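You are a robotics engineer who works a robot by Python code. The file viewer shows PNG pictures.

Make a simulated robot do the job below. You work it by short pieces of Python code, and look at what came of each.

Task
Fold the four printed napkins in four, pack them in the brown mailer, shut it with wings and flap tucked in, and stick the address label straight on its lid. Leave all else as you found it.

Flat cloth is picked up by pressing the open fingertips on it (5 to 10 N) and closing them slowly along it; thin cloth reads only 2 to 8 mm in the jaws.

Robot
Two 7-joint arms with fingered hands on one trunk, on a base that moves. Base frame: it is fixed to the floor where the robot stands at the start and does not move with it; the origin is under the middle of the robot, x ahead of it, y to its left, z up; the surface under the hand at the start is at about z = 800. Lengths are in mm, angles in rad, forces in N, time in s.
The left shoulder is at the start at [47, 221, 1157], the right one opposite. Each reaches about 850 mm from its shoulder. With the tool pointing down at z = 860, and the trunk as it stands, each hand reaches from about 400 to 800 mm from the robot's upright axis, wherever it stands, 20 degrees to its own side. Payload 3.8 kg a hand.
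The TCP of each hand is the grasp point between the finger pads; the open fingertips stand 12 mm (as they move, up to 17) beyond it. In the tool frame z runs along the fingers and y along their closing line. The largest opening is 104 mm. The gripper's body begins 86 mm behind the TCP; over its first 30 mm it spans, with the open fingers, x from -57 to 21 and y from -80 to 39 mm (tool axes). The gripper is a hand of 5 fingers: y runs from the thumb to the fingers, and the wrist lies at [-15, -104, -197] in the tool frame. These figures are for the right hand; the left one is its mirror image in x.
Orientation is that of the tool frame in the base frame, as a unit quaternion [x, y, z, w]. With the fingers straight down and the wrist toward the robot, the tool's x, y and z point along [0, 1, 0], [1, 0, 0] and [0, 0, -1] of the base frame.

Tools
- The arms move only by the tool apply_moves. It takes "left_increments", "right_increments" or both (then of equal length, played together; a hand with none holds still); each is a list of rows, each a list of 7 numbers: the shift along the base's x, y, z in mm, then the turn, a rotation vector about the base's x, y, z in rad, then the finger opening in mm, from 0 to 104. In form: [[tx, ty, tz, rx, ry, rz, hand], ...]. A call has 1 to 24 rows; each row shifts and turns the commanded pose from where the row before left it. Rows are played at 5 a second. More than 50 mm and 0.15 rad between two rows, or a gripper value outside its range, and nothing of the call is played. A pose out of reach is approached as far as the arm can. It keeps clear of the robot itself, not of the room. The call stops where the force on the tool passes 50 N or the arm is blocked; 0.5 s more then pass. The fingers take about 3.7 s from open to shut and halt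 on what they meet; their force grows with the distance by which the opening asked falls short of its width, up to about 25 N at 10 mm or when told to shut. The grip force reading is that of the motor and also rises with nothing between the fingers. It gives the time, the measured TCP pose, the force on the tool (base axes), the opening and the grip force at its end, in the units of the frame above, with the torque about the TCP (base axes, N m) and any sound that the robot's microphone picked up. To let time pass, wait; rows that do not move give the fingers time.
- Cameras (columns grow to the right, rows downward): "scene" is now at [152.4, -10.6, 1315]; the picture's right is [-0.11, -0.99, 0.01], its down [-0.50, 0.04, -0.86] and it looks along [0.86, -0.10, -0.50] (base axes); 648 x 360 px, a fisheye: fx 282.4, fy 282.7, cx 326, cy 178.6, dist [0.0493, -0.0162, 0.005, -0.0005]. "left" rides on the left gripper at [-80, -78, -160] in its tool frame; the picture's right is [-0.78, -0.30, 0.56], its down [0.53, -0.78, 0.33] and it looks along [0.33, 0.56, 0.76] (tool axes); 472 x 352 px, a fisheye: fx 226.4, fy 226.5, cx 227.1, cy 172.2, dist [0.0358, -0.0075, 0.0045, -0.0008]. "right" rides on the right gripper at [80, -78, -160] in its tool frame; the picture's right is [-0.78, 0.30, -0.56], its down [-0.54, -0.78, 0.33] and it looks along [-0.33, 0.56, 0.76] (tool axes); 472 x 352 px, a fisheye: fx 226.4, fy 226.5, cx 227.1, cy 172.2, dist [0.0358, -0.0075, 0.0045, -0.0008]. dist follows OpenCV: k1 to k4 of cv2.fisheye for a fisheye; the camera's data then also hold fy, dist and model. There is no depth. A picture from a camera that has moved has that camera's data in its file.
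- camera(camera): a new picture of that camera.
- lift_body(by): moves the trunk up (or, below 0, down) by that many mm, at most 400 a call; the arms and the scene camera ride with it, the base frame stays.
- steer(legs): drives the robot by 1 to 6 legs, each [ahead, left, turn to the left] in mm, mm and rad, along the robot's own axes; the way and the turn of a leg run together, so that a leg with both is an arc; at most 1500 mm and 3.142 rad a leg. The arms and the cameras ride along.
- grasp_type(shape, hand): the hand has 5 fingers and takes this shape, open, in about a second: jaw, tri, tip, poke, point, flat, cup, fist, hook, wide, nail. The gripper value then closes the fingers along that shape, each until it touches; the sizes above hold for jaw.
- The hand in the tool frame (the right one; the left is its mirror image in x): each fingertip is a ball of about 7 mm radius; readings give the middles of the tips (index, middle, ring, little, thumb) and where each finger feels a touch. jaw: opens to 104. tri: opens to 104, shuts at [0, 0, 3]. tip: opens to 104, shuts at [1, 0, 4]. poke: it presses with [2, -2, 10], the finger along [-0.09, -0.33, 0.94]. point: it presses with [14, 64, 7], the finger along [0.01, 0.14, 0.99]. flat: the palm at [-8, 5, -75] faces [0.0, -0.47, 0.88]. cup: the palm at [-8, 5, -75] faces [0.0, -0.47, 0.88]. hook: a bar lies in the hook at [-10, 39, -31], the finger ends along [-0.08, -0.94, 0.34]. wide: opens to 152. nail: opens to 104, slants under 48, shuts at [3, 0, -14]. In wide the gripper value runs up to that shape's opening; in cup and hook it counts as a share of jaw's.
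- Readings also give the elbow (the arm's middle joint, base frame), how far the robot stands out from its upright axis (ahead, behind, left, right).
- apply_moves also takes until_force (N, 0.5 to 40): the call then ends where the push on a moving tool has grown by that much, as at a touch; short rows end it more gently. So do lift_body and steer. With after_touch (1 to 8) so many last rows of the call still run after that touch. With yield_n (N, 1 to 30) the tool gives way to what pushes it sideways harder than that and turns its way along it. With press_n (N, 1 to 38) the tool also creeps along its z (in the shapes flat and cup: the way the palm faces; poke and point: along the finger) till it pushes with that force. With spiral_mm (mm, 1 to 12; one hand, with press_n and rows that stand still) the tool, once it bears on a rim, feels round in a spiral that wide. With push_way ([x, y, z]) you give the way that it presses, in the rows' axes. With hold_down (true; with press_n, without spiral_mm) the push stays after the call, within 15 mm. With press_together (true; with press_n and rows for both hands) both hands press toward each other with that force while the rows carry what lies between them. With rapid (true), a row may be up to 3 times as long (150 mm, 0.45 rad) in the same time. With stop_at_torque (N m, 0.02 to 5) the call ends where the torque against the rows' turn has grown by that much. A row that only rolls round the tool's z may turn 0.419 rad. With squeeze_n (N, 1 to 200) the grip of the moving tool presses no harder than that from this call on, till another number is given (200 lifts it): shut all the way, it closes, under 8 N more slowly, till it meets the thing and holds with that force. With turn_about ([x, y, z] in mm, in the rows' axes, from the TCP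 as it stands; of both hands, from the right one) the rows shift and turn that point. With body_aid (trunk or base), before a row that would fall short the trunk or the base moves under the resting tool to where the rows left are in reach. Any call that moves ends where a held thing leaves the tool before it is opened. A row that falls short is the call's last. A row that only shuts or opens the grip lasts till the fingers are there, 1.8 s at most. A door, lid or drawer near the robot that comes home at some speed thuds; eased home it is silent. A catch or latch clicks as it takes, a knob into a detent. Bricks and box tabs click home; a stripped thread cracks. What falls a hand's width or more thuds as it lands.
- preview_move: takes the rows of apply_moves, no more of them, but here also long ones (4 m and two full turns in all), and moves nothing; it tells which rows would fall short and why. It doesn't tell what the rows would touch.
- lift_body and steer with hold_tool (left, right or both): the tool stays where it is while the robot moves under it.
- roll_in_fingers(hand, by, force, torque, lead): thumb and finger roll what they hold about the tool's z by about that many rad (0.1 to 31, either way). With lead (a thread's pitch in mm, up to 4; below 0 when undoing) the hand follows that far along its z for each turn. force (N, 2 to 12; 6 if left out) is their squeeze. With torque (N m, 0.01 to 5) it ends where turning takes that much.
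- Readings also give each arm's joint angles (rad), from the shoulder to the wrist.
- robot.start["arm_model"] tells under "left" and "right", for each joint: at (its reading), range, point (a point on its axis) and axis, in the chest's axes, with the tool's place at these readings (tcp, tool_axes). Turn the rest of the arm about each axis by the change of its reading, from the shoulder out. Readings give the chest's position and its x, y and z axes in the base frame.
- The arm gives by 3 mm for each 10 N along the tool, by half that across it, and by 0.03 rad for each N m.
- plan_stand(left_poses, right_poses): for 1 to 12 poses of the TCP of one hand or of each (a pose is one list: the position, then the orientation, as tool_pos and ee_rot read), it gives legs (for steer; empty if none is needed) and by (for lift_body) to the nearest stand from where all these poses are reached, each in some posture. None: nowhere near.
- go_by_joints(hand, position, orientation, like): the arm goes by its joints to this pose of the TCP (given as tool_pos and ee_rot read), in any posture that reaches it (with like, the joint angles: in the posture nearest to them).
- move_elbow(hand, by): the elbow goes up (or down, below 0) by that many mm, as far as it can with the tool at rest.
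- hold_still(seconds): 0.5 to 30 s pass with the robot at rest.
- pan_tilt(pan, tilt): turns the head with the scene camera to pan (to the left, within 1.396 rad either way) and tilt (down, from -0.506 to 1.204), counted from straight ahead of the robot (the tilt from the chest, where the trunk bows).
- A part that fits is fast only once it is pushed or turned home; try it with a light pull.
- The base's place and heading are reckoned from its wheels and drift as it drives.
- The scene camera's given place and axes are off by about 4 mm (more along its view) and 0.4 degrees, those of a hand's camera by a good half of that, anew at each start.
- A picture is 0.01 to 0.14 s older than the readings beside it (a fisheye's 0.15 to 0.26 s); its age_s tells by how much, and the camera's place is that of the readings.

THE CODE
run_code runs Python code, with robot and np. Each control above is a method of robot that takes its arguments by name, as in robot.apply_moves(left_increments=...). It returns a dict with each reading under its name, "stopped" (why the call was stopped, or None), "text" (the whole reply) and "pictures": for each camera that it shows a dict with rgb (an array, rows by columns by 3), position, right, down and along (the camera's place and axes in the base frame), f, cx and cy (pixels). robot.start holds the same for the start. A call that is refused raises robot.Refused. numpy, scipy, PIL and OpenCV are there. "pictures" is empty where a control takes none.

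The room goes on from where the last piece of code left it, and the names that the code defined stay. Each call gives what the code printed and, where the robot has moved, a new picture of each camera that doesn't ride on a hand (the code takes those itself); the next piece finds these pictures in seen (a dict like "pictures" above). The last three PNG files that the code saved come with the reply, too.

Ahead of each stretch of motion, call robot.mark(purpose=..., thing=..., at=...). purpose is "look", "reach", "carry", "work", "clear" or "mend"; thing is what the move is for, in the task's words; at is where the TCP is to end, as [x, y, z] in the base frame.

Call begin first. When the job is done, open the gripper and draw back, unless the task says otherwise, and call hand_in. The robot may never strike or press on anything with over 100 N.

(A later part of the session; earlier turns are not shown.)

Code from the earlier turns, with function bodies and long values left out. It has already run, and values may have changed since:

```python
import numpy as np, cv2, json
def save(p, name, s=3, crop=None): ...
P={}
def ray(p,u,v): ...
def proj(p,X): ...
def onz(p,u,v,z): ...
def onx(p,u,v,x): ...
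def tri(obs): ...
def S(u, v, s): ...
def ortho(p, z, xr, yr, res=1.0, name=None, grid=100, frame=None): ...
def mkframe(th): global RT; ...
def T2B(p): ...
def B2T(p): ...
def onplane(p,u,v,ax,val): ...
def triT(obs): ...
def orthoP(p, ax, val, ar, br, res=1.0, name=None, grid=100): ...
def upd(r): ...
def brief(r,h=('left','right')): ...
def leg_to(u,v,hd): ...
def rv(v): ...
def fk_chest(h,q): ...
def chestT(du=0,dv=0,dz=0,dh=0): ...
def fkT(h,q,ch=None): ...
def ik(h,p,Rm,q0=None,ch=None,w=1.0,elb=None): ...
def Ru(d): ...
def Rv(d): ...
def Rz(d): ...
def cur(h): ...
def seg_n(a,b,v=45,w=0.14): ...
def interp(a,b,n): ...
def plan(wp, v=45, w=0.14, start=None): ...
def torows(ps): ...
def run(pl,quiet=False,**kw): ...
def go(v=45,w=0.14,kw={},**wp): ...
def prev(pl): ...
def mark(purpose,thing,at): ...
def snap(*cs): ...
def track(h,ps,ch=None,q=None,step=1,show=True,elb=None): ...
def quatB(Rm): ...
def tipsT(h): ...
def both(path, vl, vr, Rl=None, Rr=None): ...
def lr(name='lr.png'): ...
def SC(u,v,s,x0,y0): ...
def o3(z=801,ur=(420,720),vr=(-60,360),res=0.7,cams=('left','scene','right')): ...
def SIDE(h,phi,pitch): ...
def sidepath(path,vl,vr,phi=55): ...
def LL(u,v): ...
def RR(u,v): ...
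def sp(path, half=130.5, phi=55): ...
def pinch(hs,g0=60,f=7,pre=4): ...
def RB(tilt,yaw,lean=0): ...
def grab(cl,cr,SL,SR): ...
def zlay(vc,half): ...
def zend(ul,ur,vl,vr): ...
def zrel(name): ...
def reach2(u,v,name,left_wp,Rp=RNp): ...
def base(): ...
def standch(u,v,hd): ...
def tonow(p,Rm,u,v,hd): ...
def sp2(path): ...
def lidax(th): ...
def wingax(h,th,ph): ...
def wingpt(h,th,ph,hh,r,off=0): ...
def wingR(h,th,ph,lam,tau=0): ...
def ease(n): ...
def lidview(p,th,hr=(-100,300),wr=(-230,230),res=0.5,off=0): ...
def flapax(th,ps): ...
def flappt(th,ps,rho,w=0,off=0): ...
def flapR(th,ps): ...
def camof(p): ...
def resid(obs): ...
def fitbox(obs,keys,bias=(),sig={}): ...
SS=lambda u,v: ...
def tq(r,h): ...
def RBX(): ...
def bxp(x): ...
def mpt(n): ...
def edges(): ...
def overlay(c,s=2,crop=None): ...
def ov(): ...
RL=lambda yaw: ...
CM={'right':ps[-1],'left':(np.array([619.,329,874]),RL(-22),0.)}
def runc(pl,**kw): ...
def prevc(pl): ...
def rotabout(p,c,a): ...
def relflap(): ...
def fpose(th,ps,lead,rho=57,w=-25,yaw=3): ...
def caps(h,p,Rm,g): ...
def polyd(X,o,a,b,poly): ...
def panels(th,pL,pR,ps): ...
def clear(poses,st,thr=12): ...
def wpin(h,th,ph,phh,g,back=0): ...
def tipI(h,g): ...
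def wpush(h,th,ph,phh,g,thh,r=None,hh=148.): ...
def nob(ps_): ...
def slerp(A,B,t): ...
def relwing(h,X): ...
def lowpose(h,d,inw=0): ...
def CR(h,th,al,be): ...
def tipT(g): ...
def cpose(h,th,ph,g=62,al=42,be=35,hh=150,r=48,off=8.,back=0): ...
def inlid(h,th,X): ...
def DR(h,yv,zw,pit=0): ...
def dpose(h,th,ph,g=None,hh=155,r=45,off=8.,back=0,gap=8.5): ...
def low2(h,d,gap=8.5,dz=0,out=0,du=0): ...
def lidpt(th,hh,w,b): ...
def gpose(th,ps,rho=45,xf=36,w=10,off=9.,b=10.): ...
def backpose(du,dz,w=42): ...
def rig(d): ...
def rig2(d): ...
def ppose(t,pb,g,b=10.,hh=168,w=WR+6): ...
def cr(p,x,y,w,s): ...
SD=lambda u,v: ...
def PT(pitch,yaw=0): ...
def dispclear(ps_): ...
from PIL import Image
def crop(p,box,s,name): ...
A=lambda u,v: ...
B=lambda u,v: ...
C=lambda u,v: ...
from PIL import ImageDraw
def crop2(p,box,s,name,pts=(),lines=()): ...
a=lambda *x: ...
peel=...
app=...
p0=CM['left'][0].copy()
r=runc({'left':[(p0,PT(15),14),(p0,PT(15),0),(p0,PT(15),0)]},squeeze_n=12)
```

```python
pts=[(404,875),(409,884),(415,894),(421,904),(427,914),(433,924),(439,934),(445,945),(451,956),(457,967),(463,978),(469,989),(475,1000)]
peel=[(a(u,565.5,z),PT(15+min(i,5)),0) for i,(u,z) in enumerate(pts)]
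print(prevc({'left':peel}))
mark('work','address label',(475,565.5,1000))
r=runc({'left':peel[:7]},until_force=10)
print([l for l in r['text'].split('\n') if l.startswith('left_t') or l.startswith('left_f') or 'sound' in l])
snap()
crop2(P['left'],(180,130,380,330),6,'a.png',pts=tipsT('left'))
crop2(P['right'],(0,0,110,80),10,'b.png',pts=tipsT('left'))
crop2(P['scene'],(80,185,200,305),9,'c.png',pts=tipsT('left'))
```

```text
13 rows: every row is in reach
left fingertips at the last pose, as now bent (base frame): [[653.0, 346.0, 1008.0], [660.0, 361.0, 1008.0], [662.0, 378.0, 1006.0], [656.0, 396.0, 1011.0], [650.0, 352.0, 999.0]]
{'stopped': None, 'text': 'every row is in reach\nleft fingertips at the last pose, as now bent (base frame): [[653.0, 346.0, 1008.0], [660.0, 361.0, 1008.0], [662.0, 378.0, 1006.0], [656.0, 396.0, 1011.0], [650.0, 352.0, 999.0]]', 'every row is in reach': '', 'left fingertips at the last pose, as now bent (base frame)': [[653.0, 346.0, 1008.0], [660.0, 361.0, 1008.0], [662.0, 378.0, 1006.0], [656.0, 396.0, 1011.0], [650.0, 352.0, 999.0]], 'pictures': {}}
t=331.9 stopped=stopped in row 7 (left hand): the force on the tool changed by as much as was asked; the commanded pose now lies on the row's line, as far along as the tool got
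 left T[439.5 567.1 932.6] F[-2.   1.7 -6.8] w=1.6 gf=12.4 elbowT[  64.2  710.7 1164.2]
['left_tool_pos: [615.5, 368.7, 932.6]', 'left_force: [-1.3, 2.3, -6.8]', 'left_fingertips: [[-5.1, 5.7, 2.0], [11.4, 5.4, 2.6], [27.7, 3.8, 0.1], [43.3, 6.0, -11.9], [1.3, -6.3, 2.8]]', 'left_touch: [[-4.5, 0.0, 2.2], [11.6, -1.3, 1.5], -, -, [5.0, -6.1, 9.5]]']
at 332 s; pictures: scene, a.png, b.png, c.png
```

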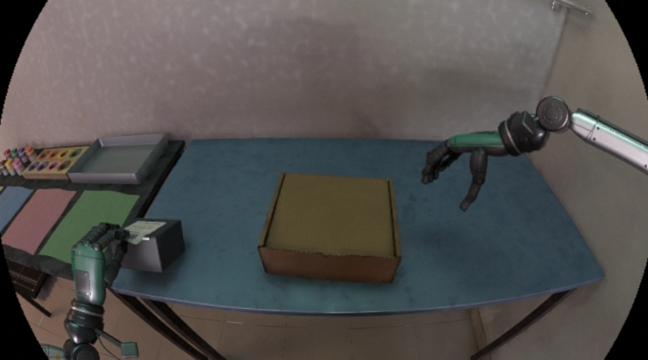

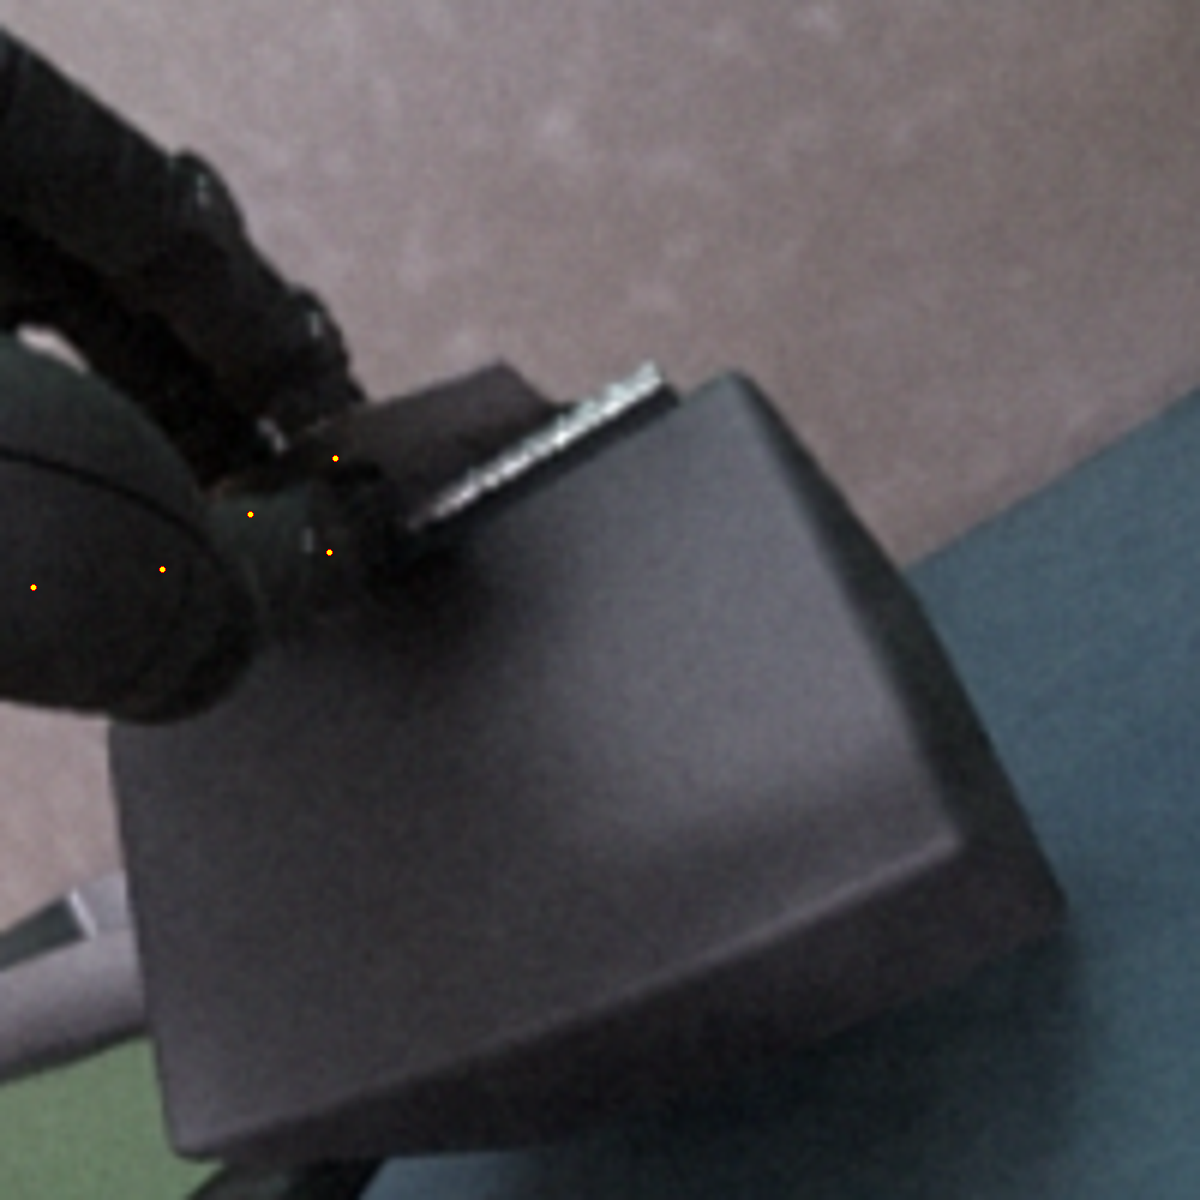

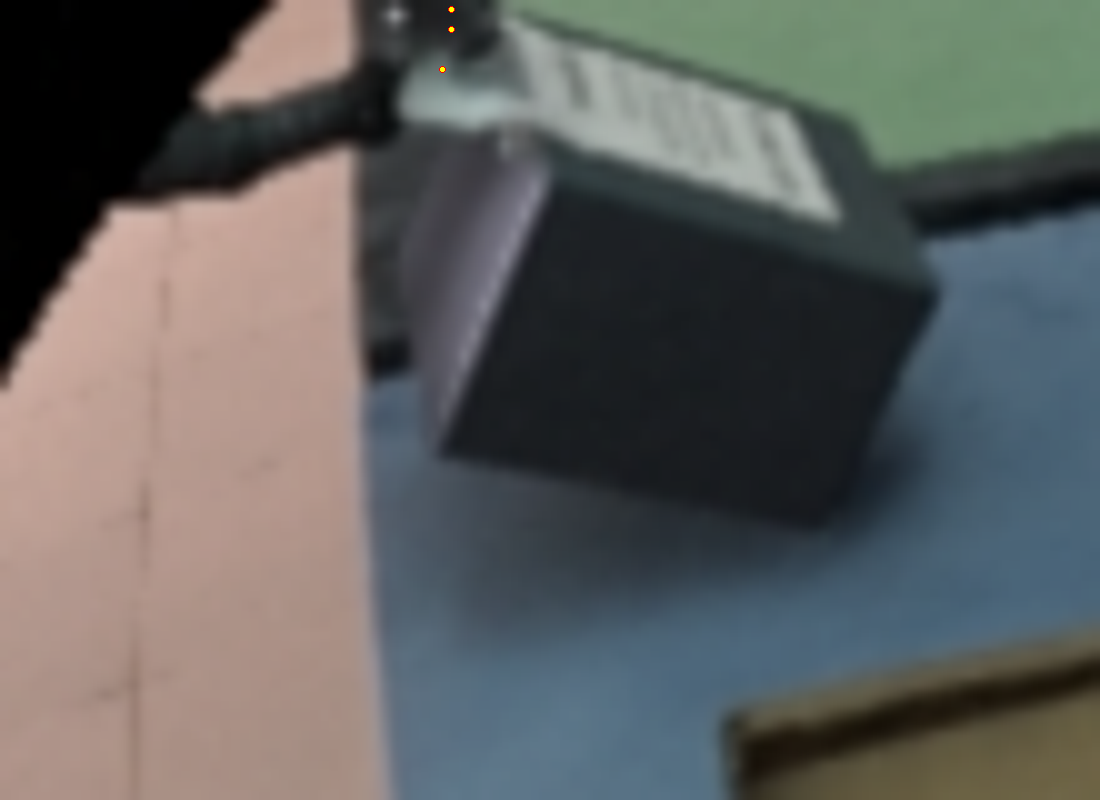

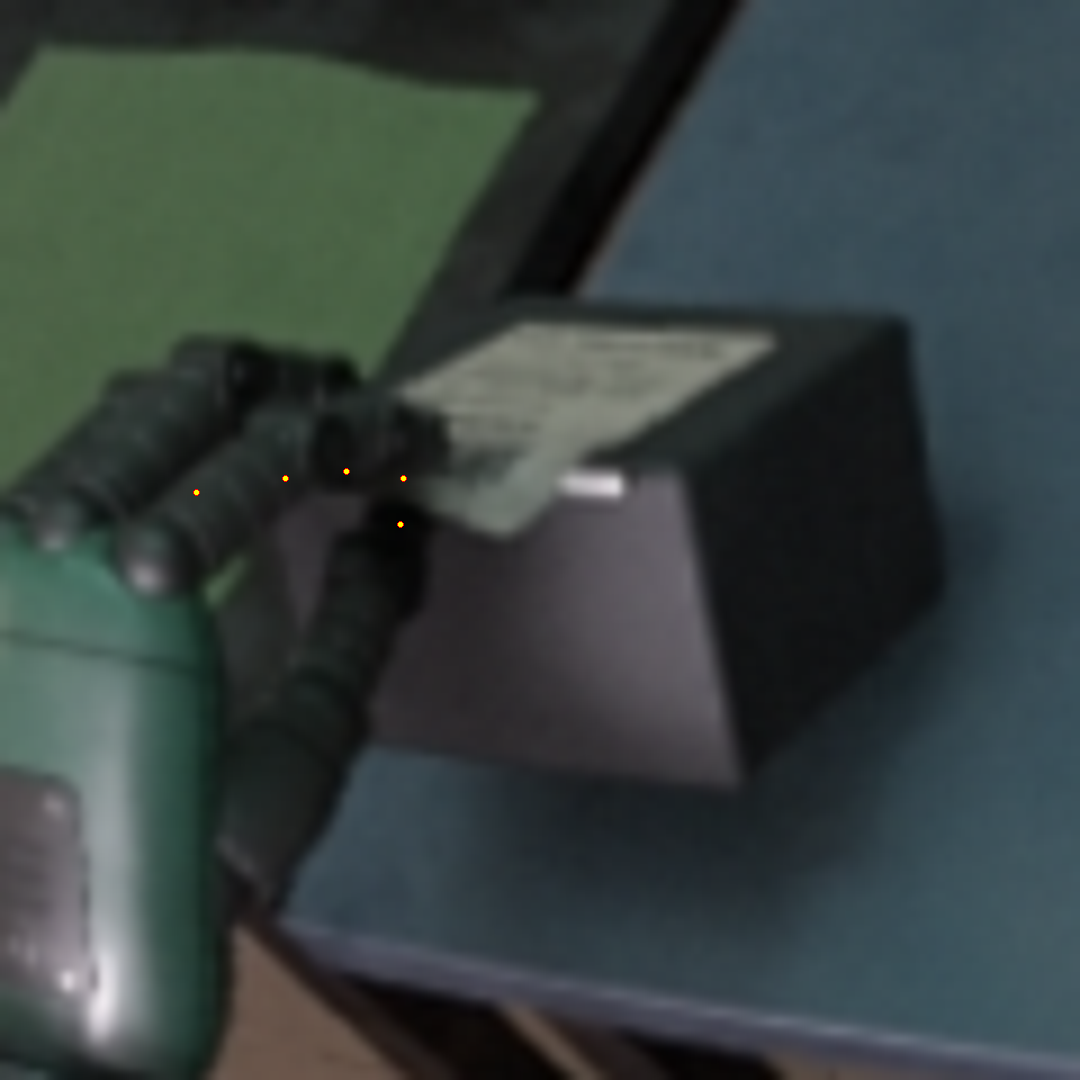

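```python
Pt=dict(P)
A=lambda u,v:(P['left'],180+u/6-0.5,130+v/6-0.5)
B=lambda u,v:(P['right'],u/10-0.5,v/10-0.5)
C=lambda u,v:(P['scene'],80+u/9-0.5,185+v/9-0.5)
F={'lab_fr':(A(500,358),B(402,112),C(505,540)),
'bar_r':(A(655,370),B(508,150),C(622,487)),
'top_fr':(A(735,375),B(552,182),C(682,475)),
'bot_fr':(A(962,845),B(438,458),C(742,788)),
'bot_br':(A(1065,915),B(828,528),C(945,592))}
for k,o in F.items():
    print(k,'L+S',triT([o[0],o[2]]),'R+S',triT([o[1],o[2]]),'L+R',triT([o[0],o[1]]))
print('top_br',triT([B(940,290),C(908,320)]))
print('lab_br',triT([B(842,222),C(778,342)]),'lab_bl',triT([B(788,112),C(522,325)]))
print('top_bl',triT([B(850,118),C(505,298)]))
print('bot_fl',triT([A(178,1155),C(315,735)]))
print(tipsT('left'), cur('left'))
print(r['text'])
save(P['left'],'a.png',3); save(P['right'],'b.png',3)
```

```text
lab_fr L+S (array([432.3, 530.4, 935.9]), array([0.1, 0.1])) R+S (array([431.7, 530.6, 933.6]), array([1.9, 1.9])) L+R (array([430.2, 529.3, 934.2]), array([1.6, 1.6]))
bar_r L+S (array([455. , 517.5, 925.4]), array([0.1, 0.1])) R+S (array([454.2, 517.5, 923. ]), array([2.2, 2.2])) L+R (array([452.5, 516.5, 923.6]), array([1.8, 1.8]))
top_fr L+S (array([463.7, 509.3, 919.2]), array([0.2, 0.2])) R+S (array([463. , 509.8, 916.1]), array([2.5, 2.5])) L+R (array([461.2, 508. , 917.1]), array([2.2, 2.2]))
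bot_fr L+S (array([428. , 509.8, 855. ]), array([1.5, 1.5])) R+S (array([426. , 509.4, 855.2]), array([2.6, 2.6])) L+R (array([424.5, 507.9, 854.6]), array([0.7, 0.7]))
bot_br L+S (array([518.4, 511.7, 799.4]), array([3.1, 3.1])) R+S (array([517.5, 512.9, 801.2]), array([1.6, 1.6])) L+R (array([515.7, 509.9, 800. ]), array([1.6, 1.6]))
top_br (array([551.1, 510. , 864.5]), array([2.3, 2.3]))
lab_br (array([531.4, 532.8, 877.6]), array([2.2, 2.2])) lab_bl (array([529.2, 606.9, 879.3]), array([2.9, 2.9]))
top_bl (array([549.8, 632.1, 863.5]), array([3.5, 3.5]))
bot_fl (array([427.8, 636.3, 851.7]), array([0.1, 0.1]))
[[443.4 562.  937.3]
 [443.8 578.5 936.7]
 [440.8 594.8 936. ]
 [430.3 610.4 942.2]
 [440.  568.4 925.7]] (array([439.5, 567.1, 932.6]), array([[-0. ,  0.3,  0.9],
       [ 1. ,  0. ,  0. ],
       [-0. ,  0.9, -0.3]]))
time: 331.9
left_tool_pos: [615.5, 368.7, 932.6]
left_ee_rot: [0.676, 0.465, 0.322, 0.472]
left_force: [-1.3, 2.3, -6.8]
left_wrist_torque: [-0.09, -0.1, 0.15]
left_gripper_width: 1.6
left_gripper_force: 12.4
left_shape: jaw
left_fingertips: [[-5.1, 5.7, 2.0], [11.4, 5.4, 2.6], [27.7, 3.8, 0.1], [43.3, 6.0, -11.9], [1.3, -6.3, 2.8]]
left_touch: [[-4.5, 0.0, 2.2], [11.6, -1.3, 1.5], -, -, [5.0, -6.1, 9.5]]
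left_joint angles: [0.986, 1.758, -1.925, 2.243, -1.522, -1.354, 2.635]
left_elbow: [318.0, 638.8, 1164.2]
right_tool_pos: [493.0, -207.3, 969.7]
right_ee_rot: [0.607, 0.783, 0.083, -0.113]
right_force: [0.3, -0.2, -0.3]
right_wrist_torque: [0.05, 0.03, 0.03]
right_gripper_width: 71.0
right_gripper_force: 0.0
right_shape: jaw
right_fingertips: [[5.2, 42.2, 4.3], [-11.9, 42.2, 4.3], [-28.3, 41.9, 0.7], [-42.7, 44.9, -13.0], [-0.7, -42.9, 2.8]]
right_joint angles: [2.152, 1.243, -2.08, 1.887, 2.007, -0.822, -0.073]
right_elbow: [86.0, -345.9, 1193.1]
left joints allow a turn about the tool's z of: [2.967, -0.873]
trunk travel left (down, up): [-232.0, 225.0]
robot x, y, heading: [112.4, 171.2, -0.371]
stands out: [570.0, 370.0, 580.0, 560.0]
chest position: [121.3, 165.6, 1159.3]
chest axes: [[0.9237, -0.3593, -0.1331], [0.3624, 0.932, -0.0009], [0.1243, -0.0474, 0.9911]]
head pan, tilt: [0.0, 0.579]
stopped in row 7 (left hand): the force on the tool changed by as much as was asked; the commanded pose now lies on the row's line, as far along as the tool got
at 332 s; pictures: a.png, b.png
```

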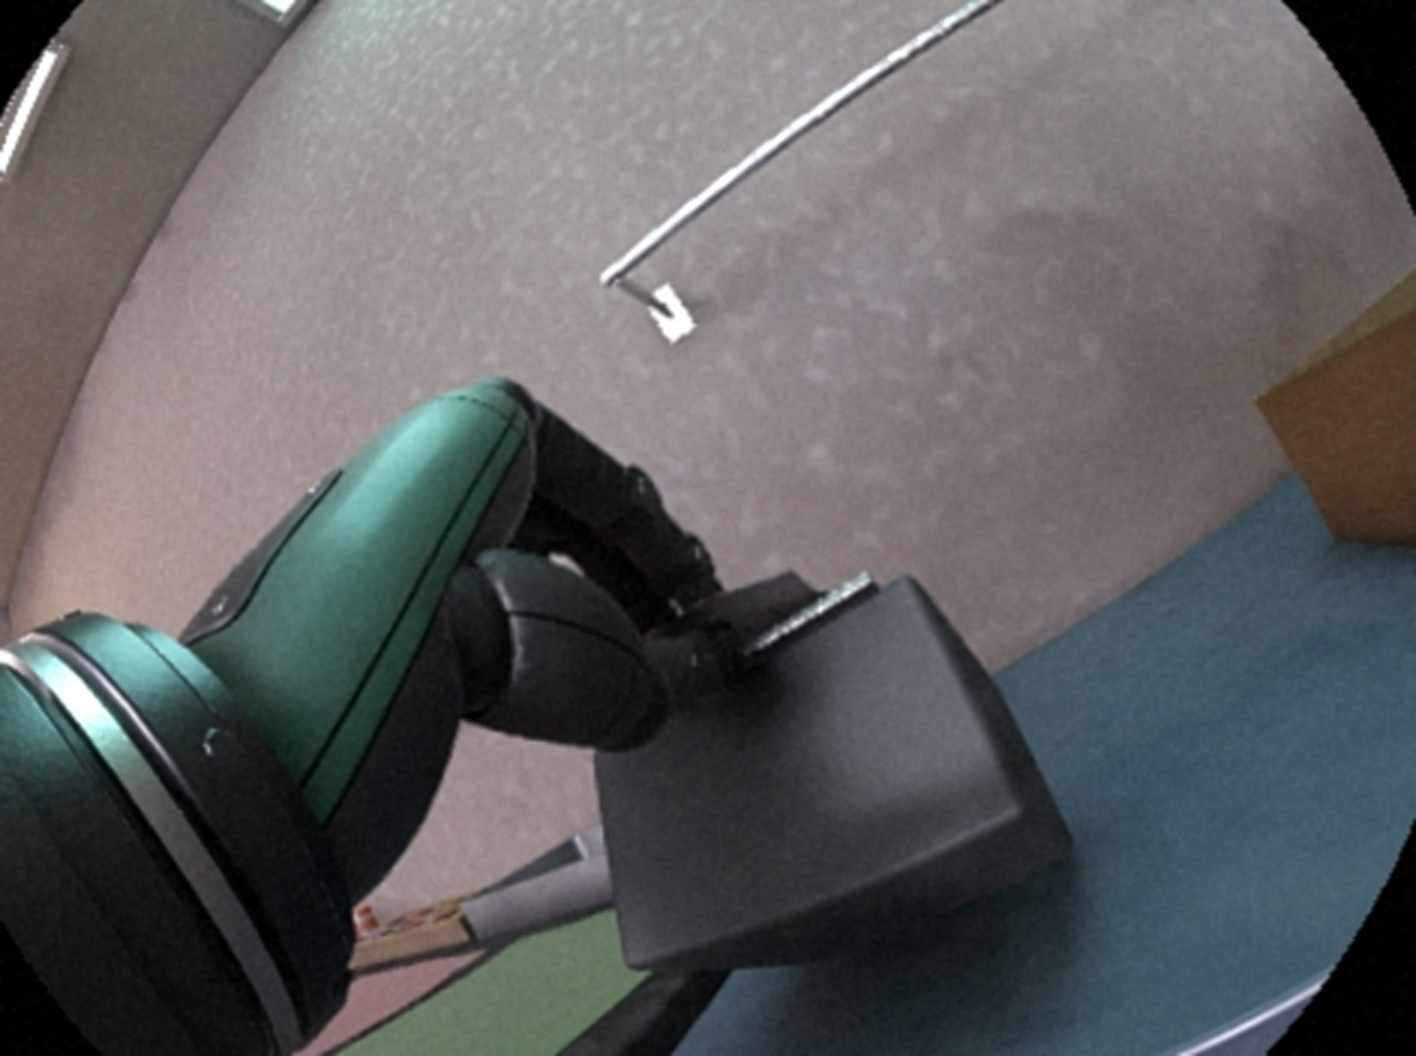

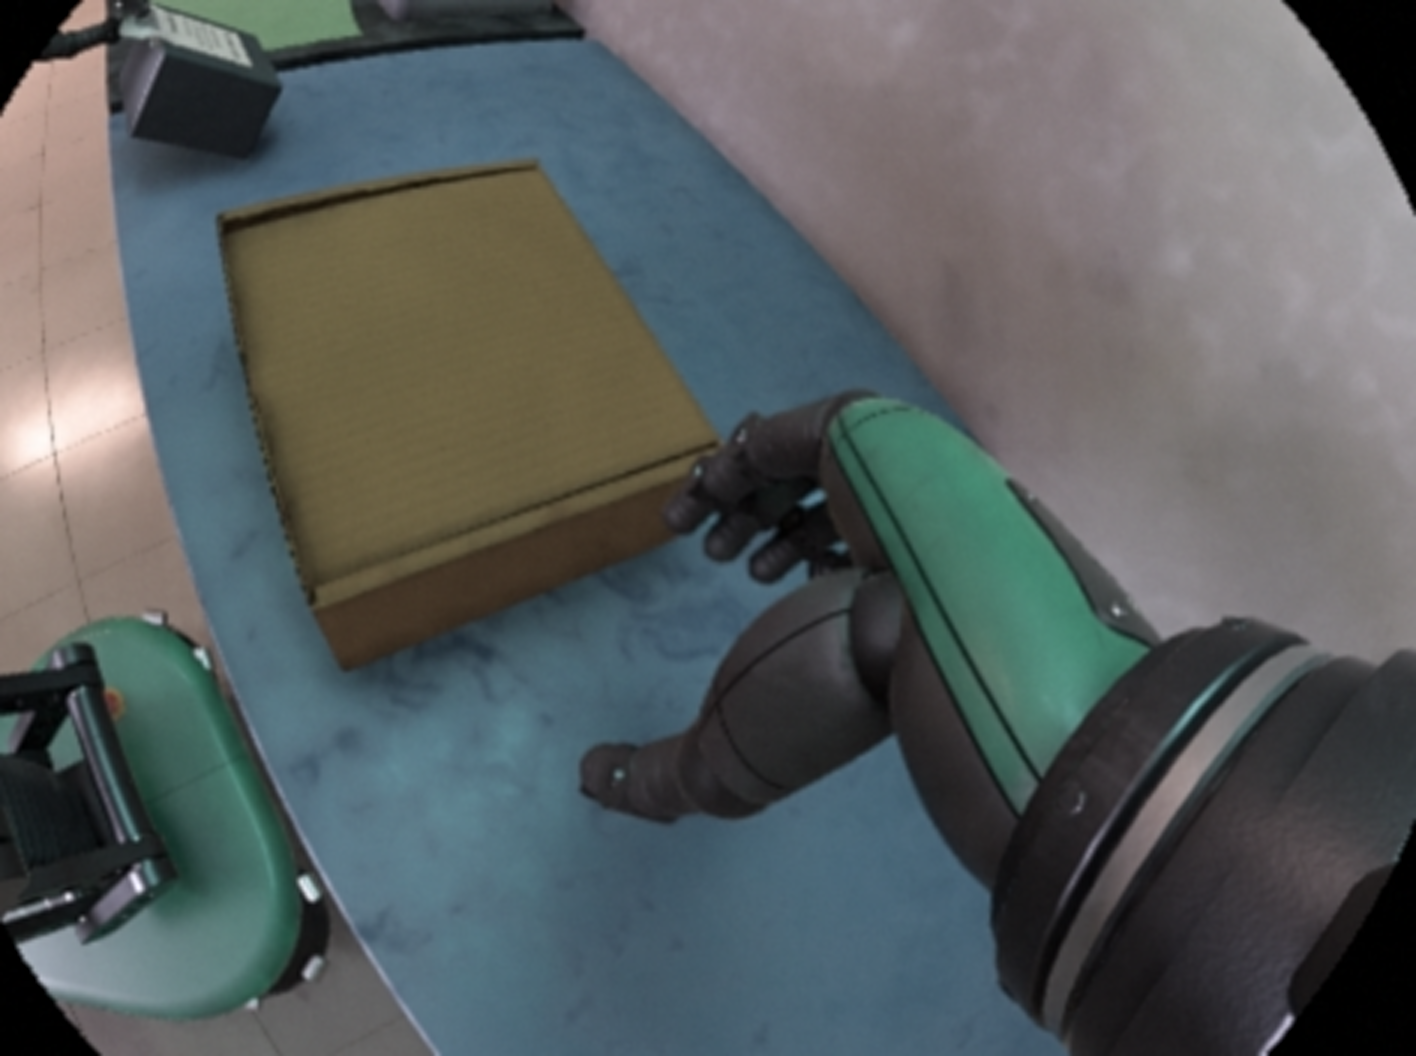

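```python
print(CM['left'])
pc,Rc=cur('left')
CM['left']=(pc.copy(),PT(20),0)
pts=[(436,567,927.5,20),(430.5,566.5,919,19.5),(424.5,566,910,19),(418.5,565.5,901,18.5),(413,565,893,18),(409,564.5,887,17.5),(406,564.2,882.5,17),(404,564,879,16.5),(402.7,564,876,16),(401.8,564,873.5,15.5),(401.2,564,871.5,15)]
back=[(a(u,v,z),PT(p),0) for u,v,z,p in pts]
prevc({'left':back})
mark('mend','label dispenser',(401,564,871.5))
r=runc({'left':back})
print([l for l in r['text'].split('\n') if l.startswith('left_t') or l.startswith('left_f') or 'sound' in l])
def three():
    snap()
    crop2(P['left'],(180,130,380,330),6,'a.png',pts=tipsT('left'))
    crop2(P['right'],(0,0,110,80),10,'b.png',pts=tipsT('left'))
    crop2(P['scene'],(80,185,200,305),9,'c.png',pts=tipsT('left'))
three()
```

```text
(array([439.5, 567.1, 932.6]), array([[-0. ,  0.3,  0.9],
       [ 1. ,  0. ,  0. ],
       [-0. ,  0.9, -0.3]]), 0.0)
11 rows: every row is in reach
left fingertips at the last pose, as now bent (base frame): [[579.0, 372.0, 876.0], [585.0, 387.0, 877.0], [589.0, 403.0, 875.0], [584.0, 422.0, 880.0], [580.0, 380.0, 864.0]]
t=334.6 stopped=None
 left T[399.2 561.3 874.3] F[-5.3 -1.6 -1.5] w=2.6 gf=11.7 elbowT[ 109.   708.9 1115.9]
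['left_tool_pos: [575.8, 378.0, 874.3]', 'left_force: [-5.5, 0.4, -1.5]', 'left_fingertips: [[-5.1, 9.2, 2.6], [11.3, 9.5, 4.7], [27.7, 3.8, 0.1], [43.3, 6.0, -11.9], [1.7, -2.2, 0.8]]', 'left_touch: [[-6.3, 4.0, 2.0], [9.8, 2.9, 1.9], [28.1, 2.6, 5.9], -, [2.1, 1.2, 3.6]]']
at 335 s; pictures: scene, a.png, b.png, c.png
```

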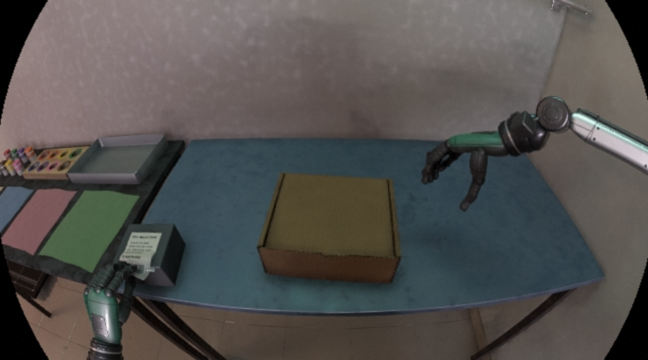

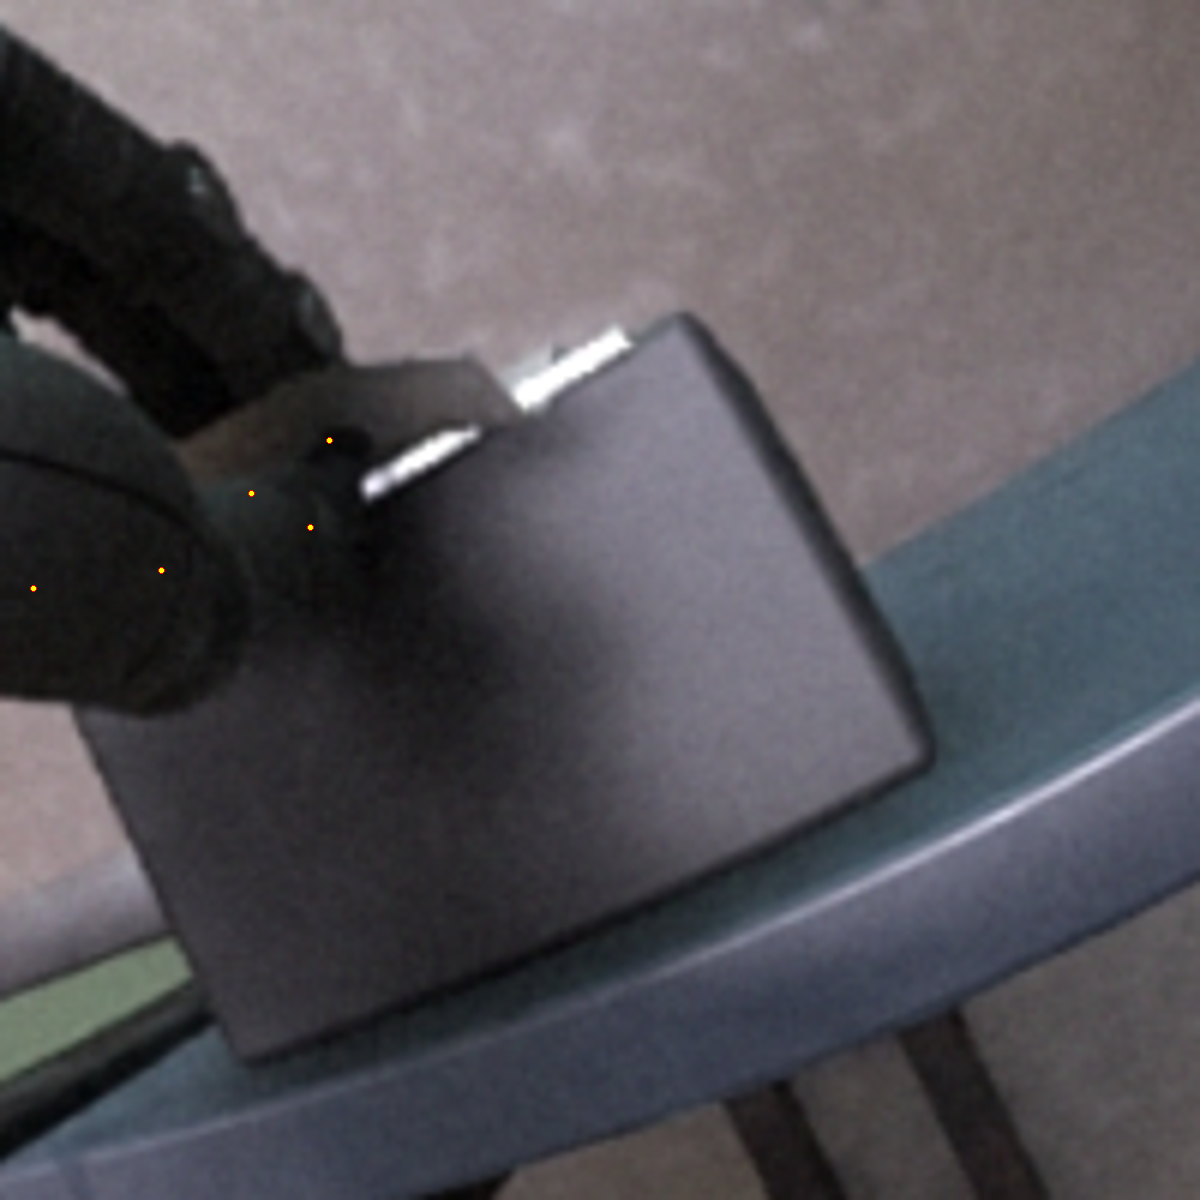

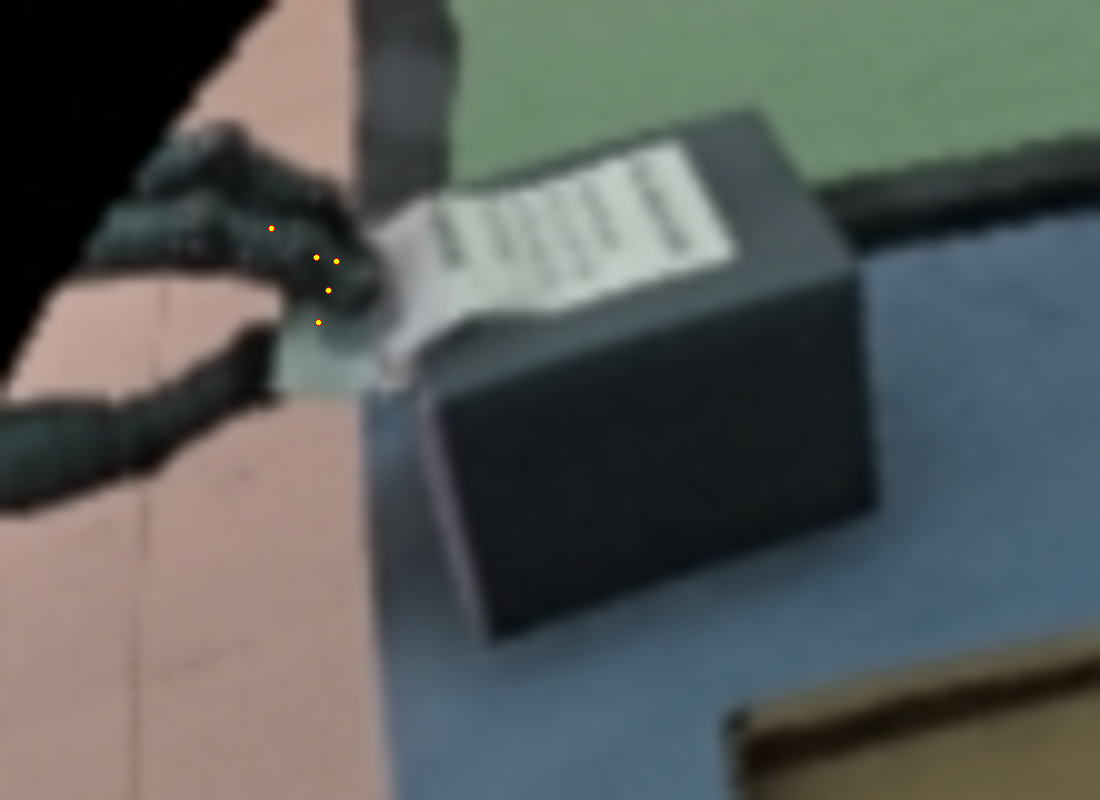

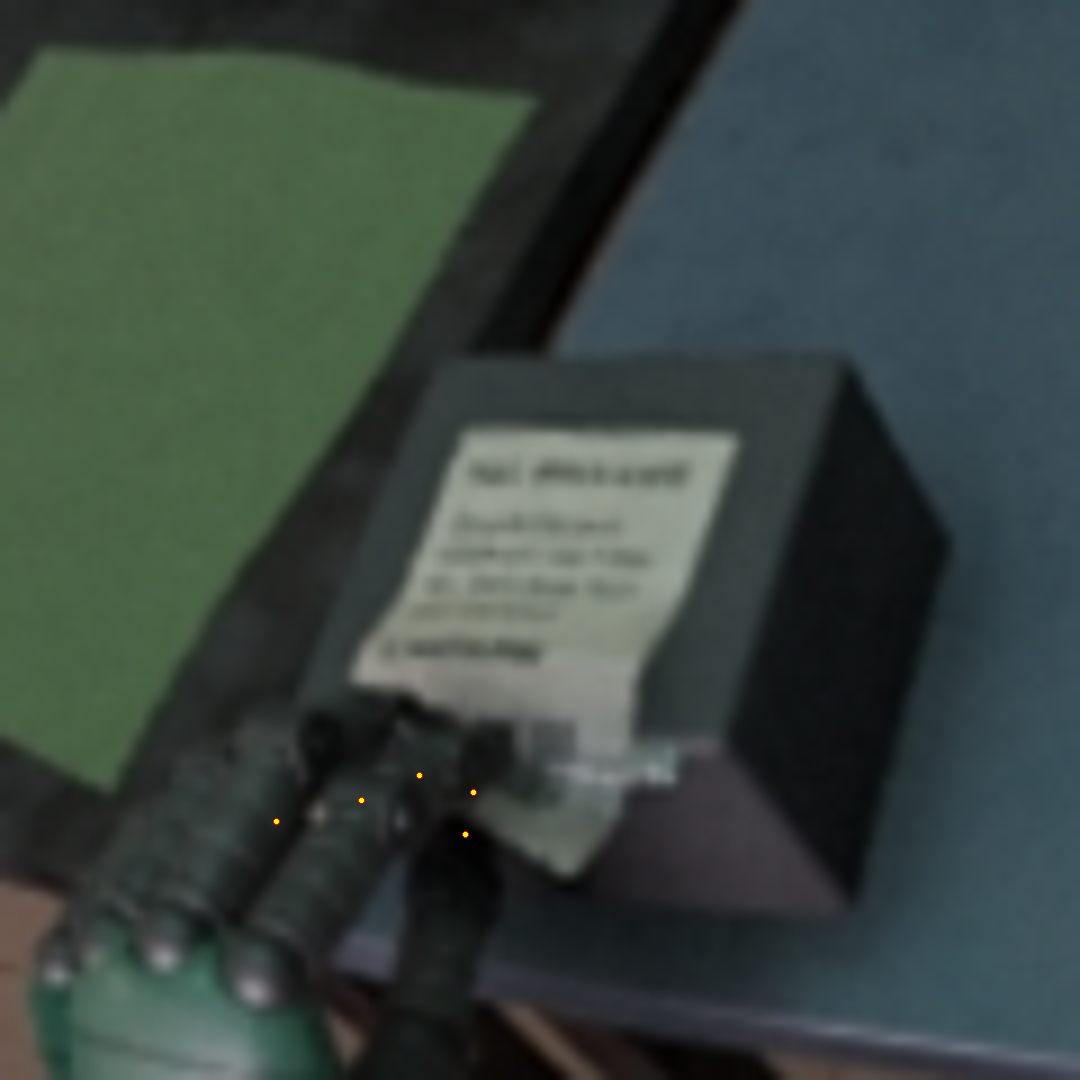

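```python
pts=[(397.5,563,874,15),(396,562.5,878,15),(396,562.5,883,15.5),(397.5,562.5,889,16)]
up=[(a(u,v,z),PT(p),0) for u,v,z,p in pts]
mark('work','address label',(470,566,1006))
r=runc({'left':up})
print([l for l in r['text'].split('\n') if l.startswith('left_t') or l.startswith('left_f') or 'sound' in l])
three()
```

```text
t=336.2 stopped=None
 left T[396.7 559.9 890.5] F[ 0.  -1.5 -1.5] w=2.3 gf=12.0 elbowT[  94.2  710.8 1132.1]
['left_tool_pos: [573.0, 377.6, 890.5]', 'left_force: [-0.5, -1.4, -1.5]', 'left_fingertips: [[-5.1, 9.5, 4.1], [11.3, 9.5, 4.7], [27.7, 3.8, 0.1], [43.3, 6.0, -11.9], [1.1, -2.0, 0.8]]', 'left_touch: [[-5.1, 5.1, 2.5], [11.0, 4.2, 2.6], -, -, [2.1, 3.8, 2.2]]']
at 336 s; pictures: scene, a.png, b.png, c.png
```

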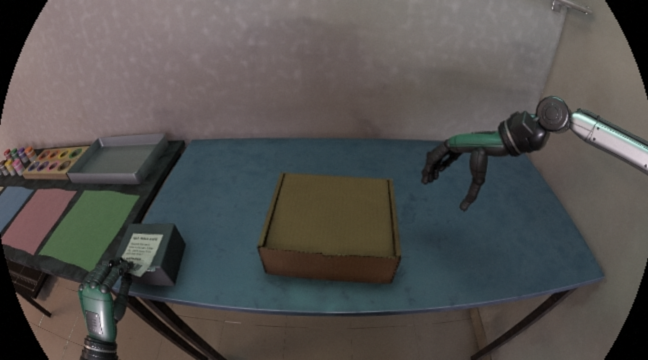

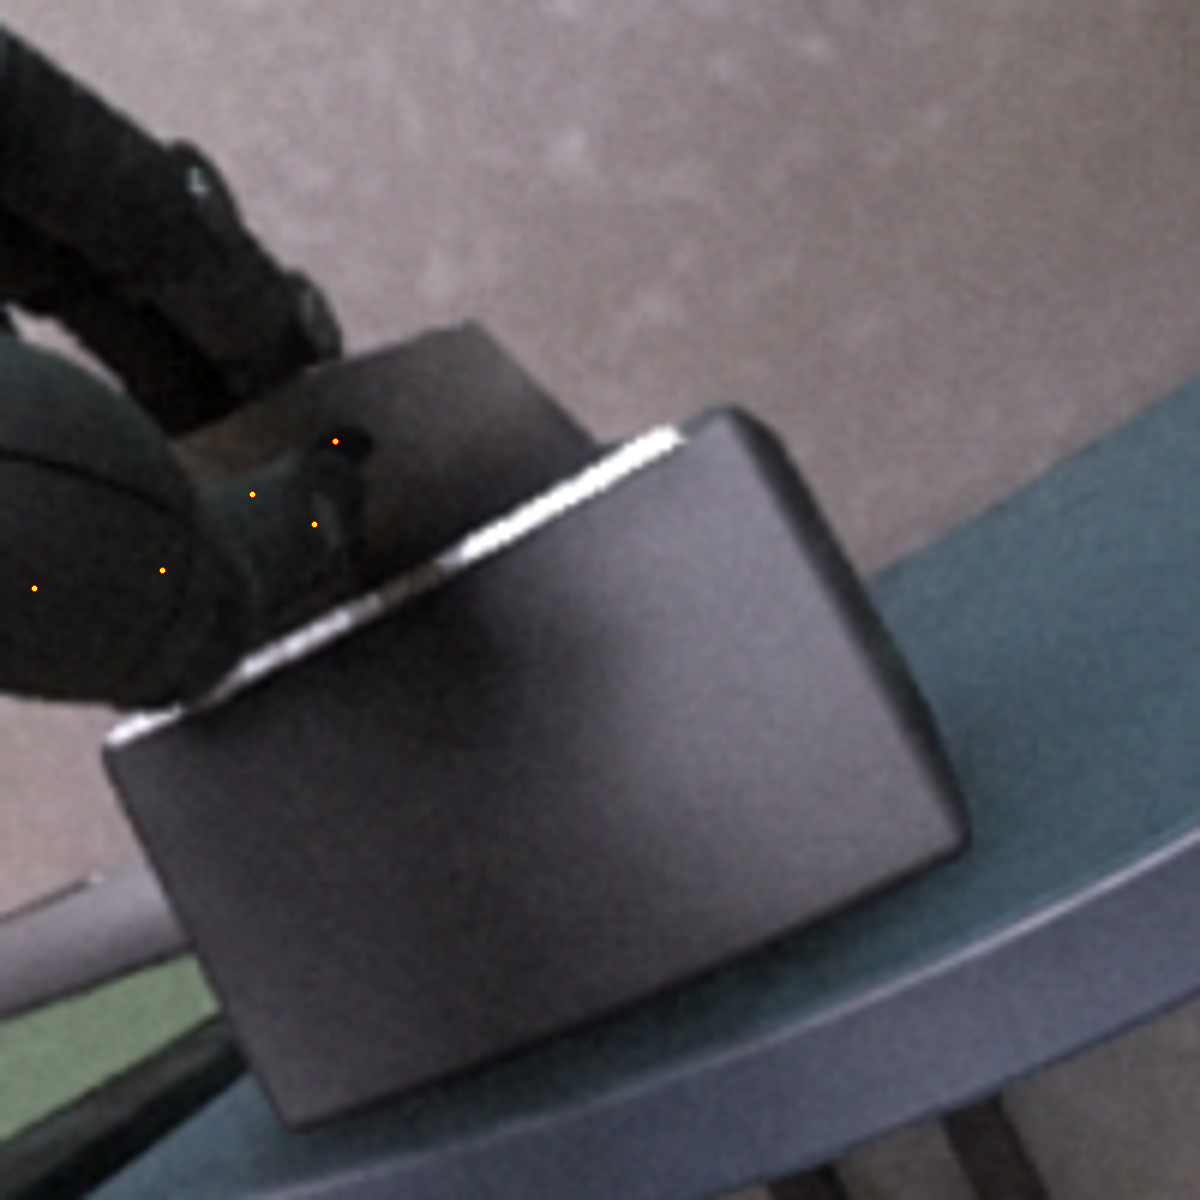

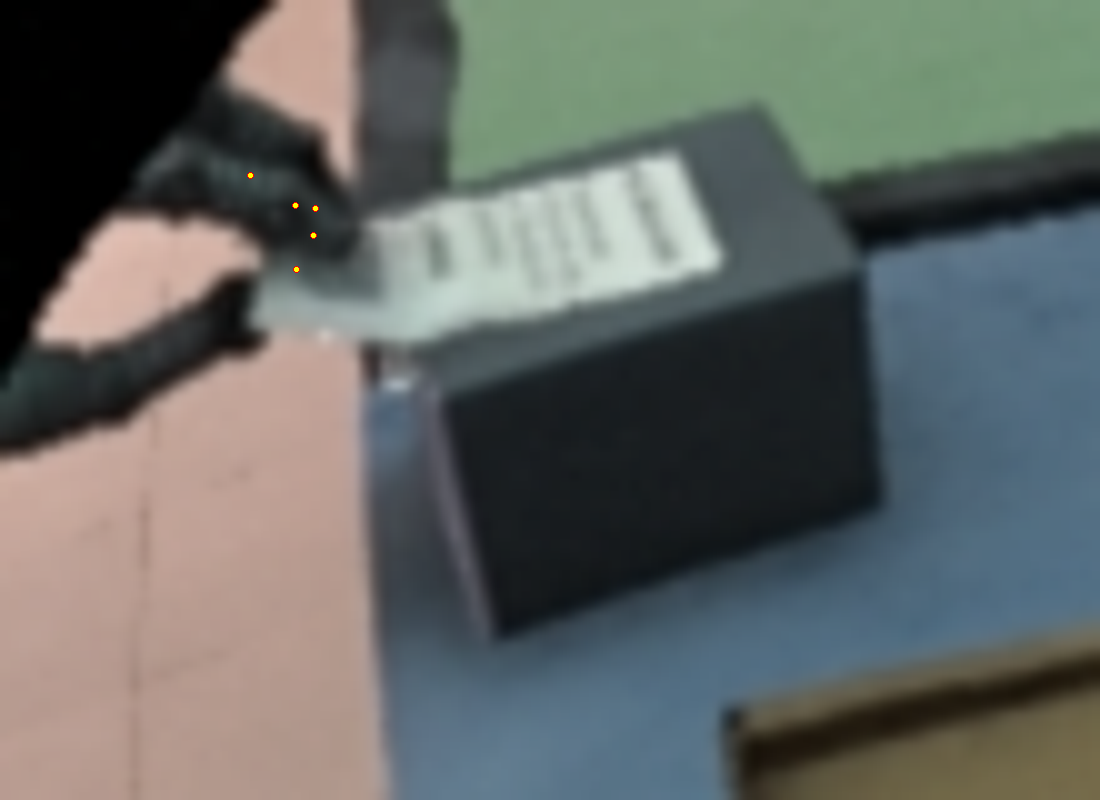

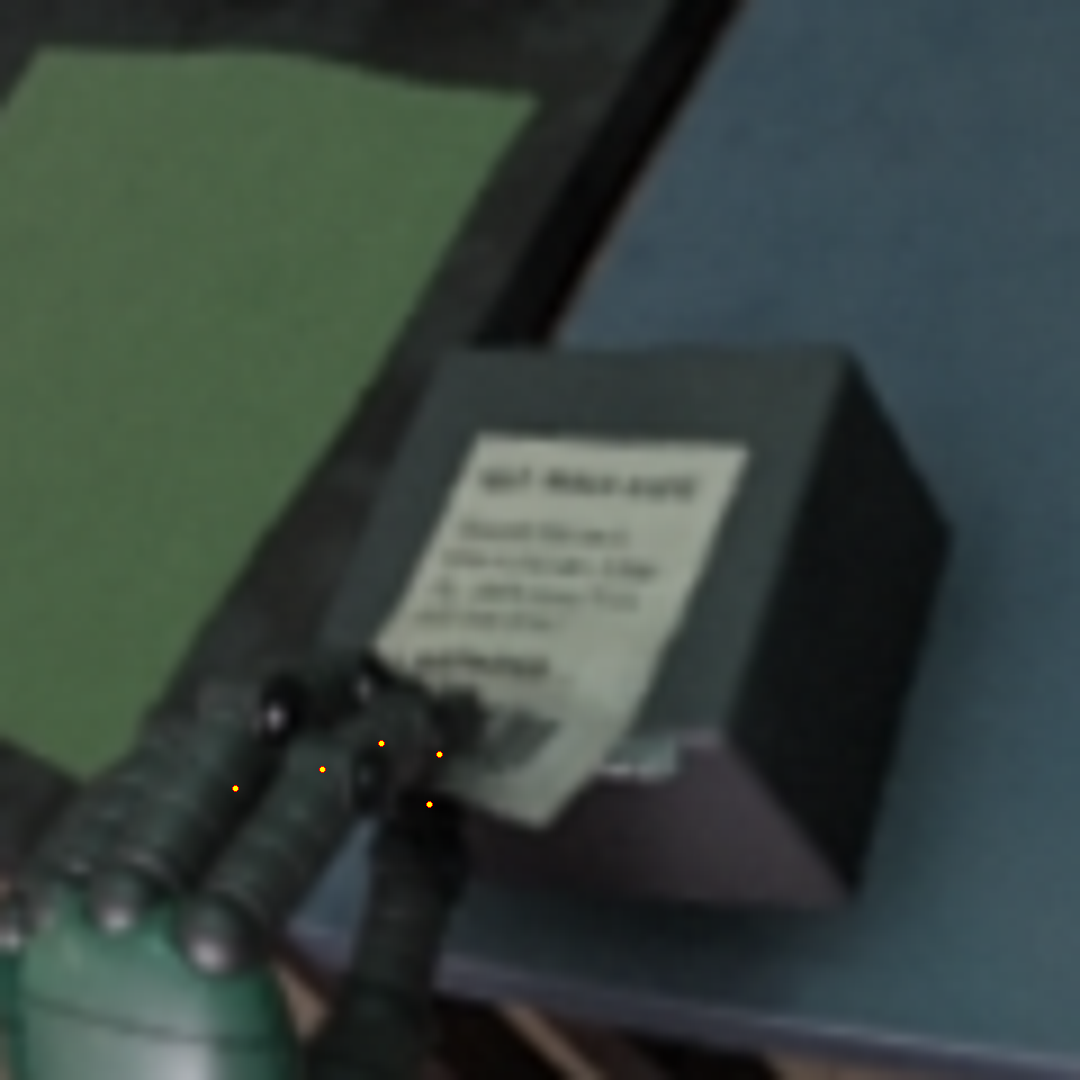

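```python
wp=[(a(402,562,902),PT(17),0,1),(a(412,561,920),PT(18),0,1),(a(424,559,940),PT(19),0,1),(a(437,556,961),PT(20),0,1),(a(451,551,981),PT(20),0,1),(a(466,543,998),PT(20),0,1),(a(480,531,1010),PT(21),0,1)]
l1=[w[:3] for w in wp]
l2=[(a(497,510,1017),PT(22,-1),0),(a(515,480,1021),PT(23.5,-1.5),0),(a(533,445,1023),PT(25,-2),0),(a(550,408,1023),PT(26.5,-2.5),0),(a(564,370,1023),PT(28,-3),0),(a(576,332,1022),PT(29.5,-3.5),0),(a(585,294,1021),PT(31,-4),0),(a(591,258,1020),PT(32.5,-4.5),0),(a(594,226,1019),PT(34,-5),0),(a(595,200,1018),PT(35,-5),0),(a(595,184,1017),PT(35,-5),0)]
prevc({'left':l1+l2})
mark('carry','address label',(520,188,905))
r=runc({'left':l1})
print([l for l in r['text'].split('\n') if l.startswith('left_t') or l.startswith('left_f') or 'sound' in l])
snap()
save(P['left'],'a.png',3); crop2(P['right'],(0,0,160,110),7,'b.png',pts=tipsT('left')); crop2(P['scene'],(60,125,220,305),6,'c.png',pts=tipsT('left'))
```

```text
18 rows: every row is in reach
left fingertips at the last pose, as now bent (base frame): [[626.0, -54.0, 1022.0], [633.0, -40.0, 1022.0], [635.0, -23.0, 1020.0], [634.0, -5.0, 1029.0], [621.0, -45.0, 1015.0]]
t=338.2 stopped=None
 left T[ 480.4  528.6 1010.1] F[ 0.2 -0.6 -1.5] w=2.6 gf=11.6 elbowT[  49.1  708.2 1178. ]
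['left_tool_pos: [639.6, 318.0, 1010.1]', 'left_force: [0.0, -0.6, -1.5]', 'left_fingertips: [[-4.7, 9.0, 3.7], [11.3, 9.5, 4.7], [27.7, 3.8, 0.1], [43.3, 6.0, -11.9], [1.8, -2.3, 0.9]]', 'left_touch: [[-5.2, 4.1, 1.1], [10.9, 4.3, 2.8], -, -, [2.3, 3.8, 1.3]]']
at 338 s; pictures: scene, a.png, b.png, c.png
```

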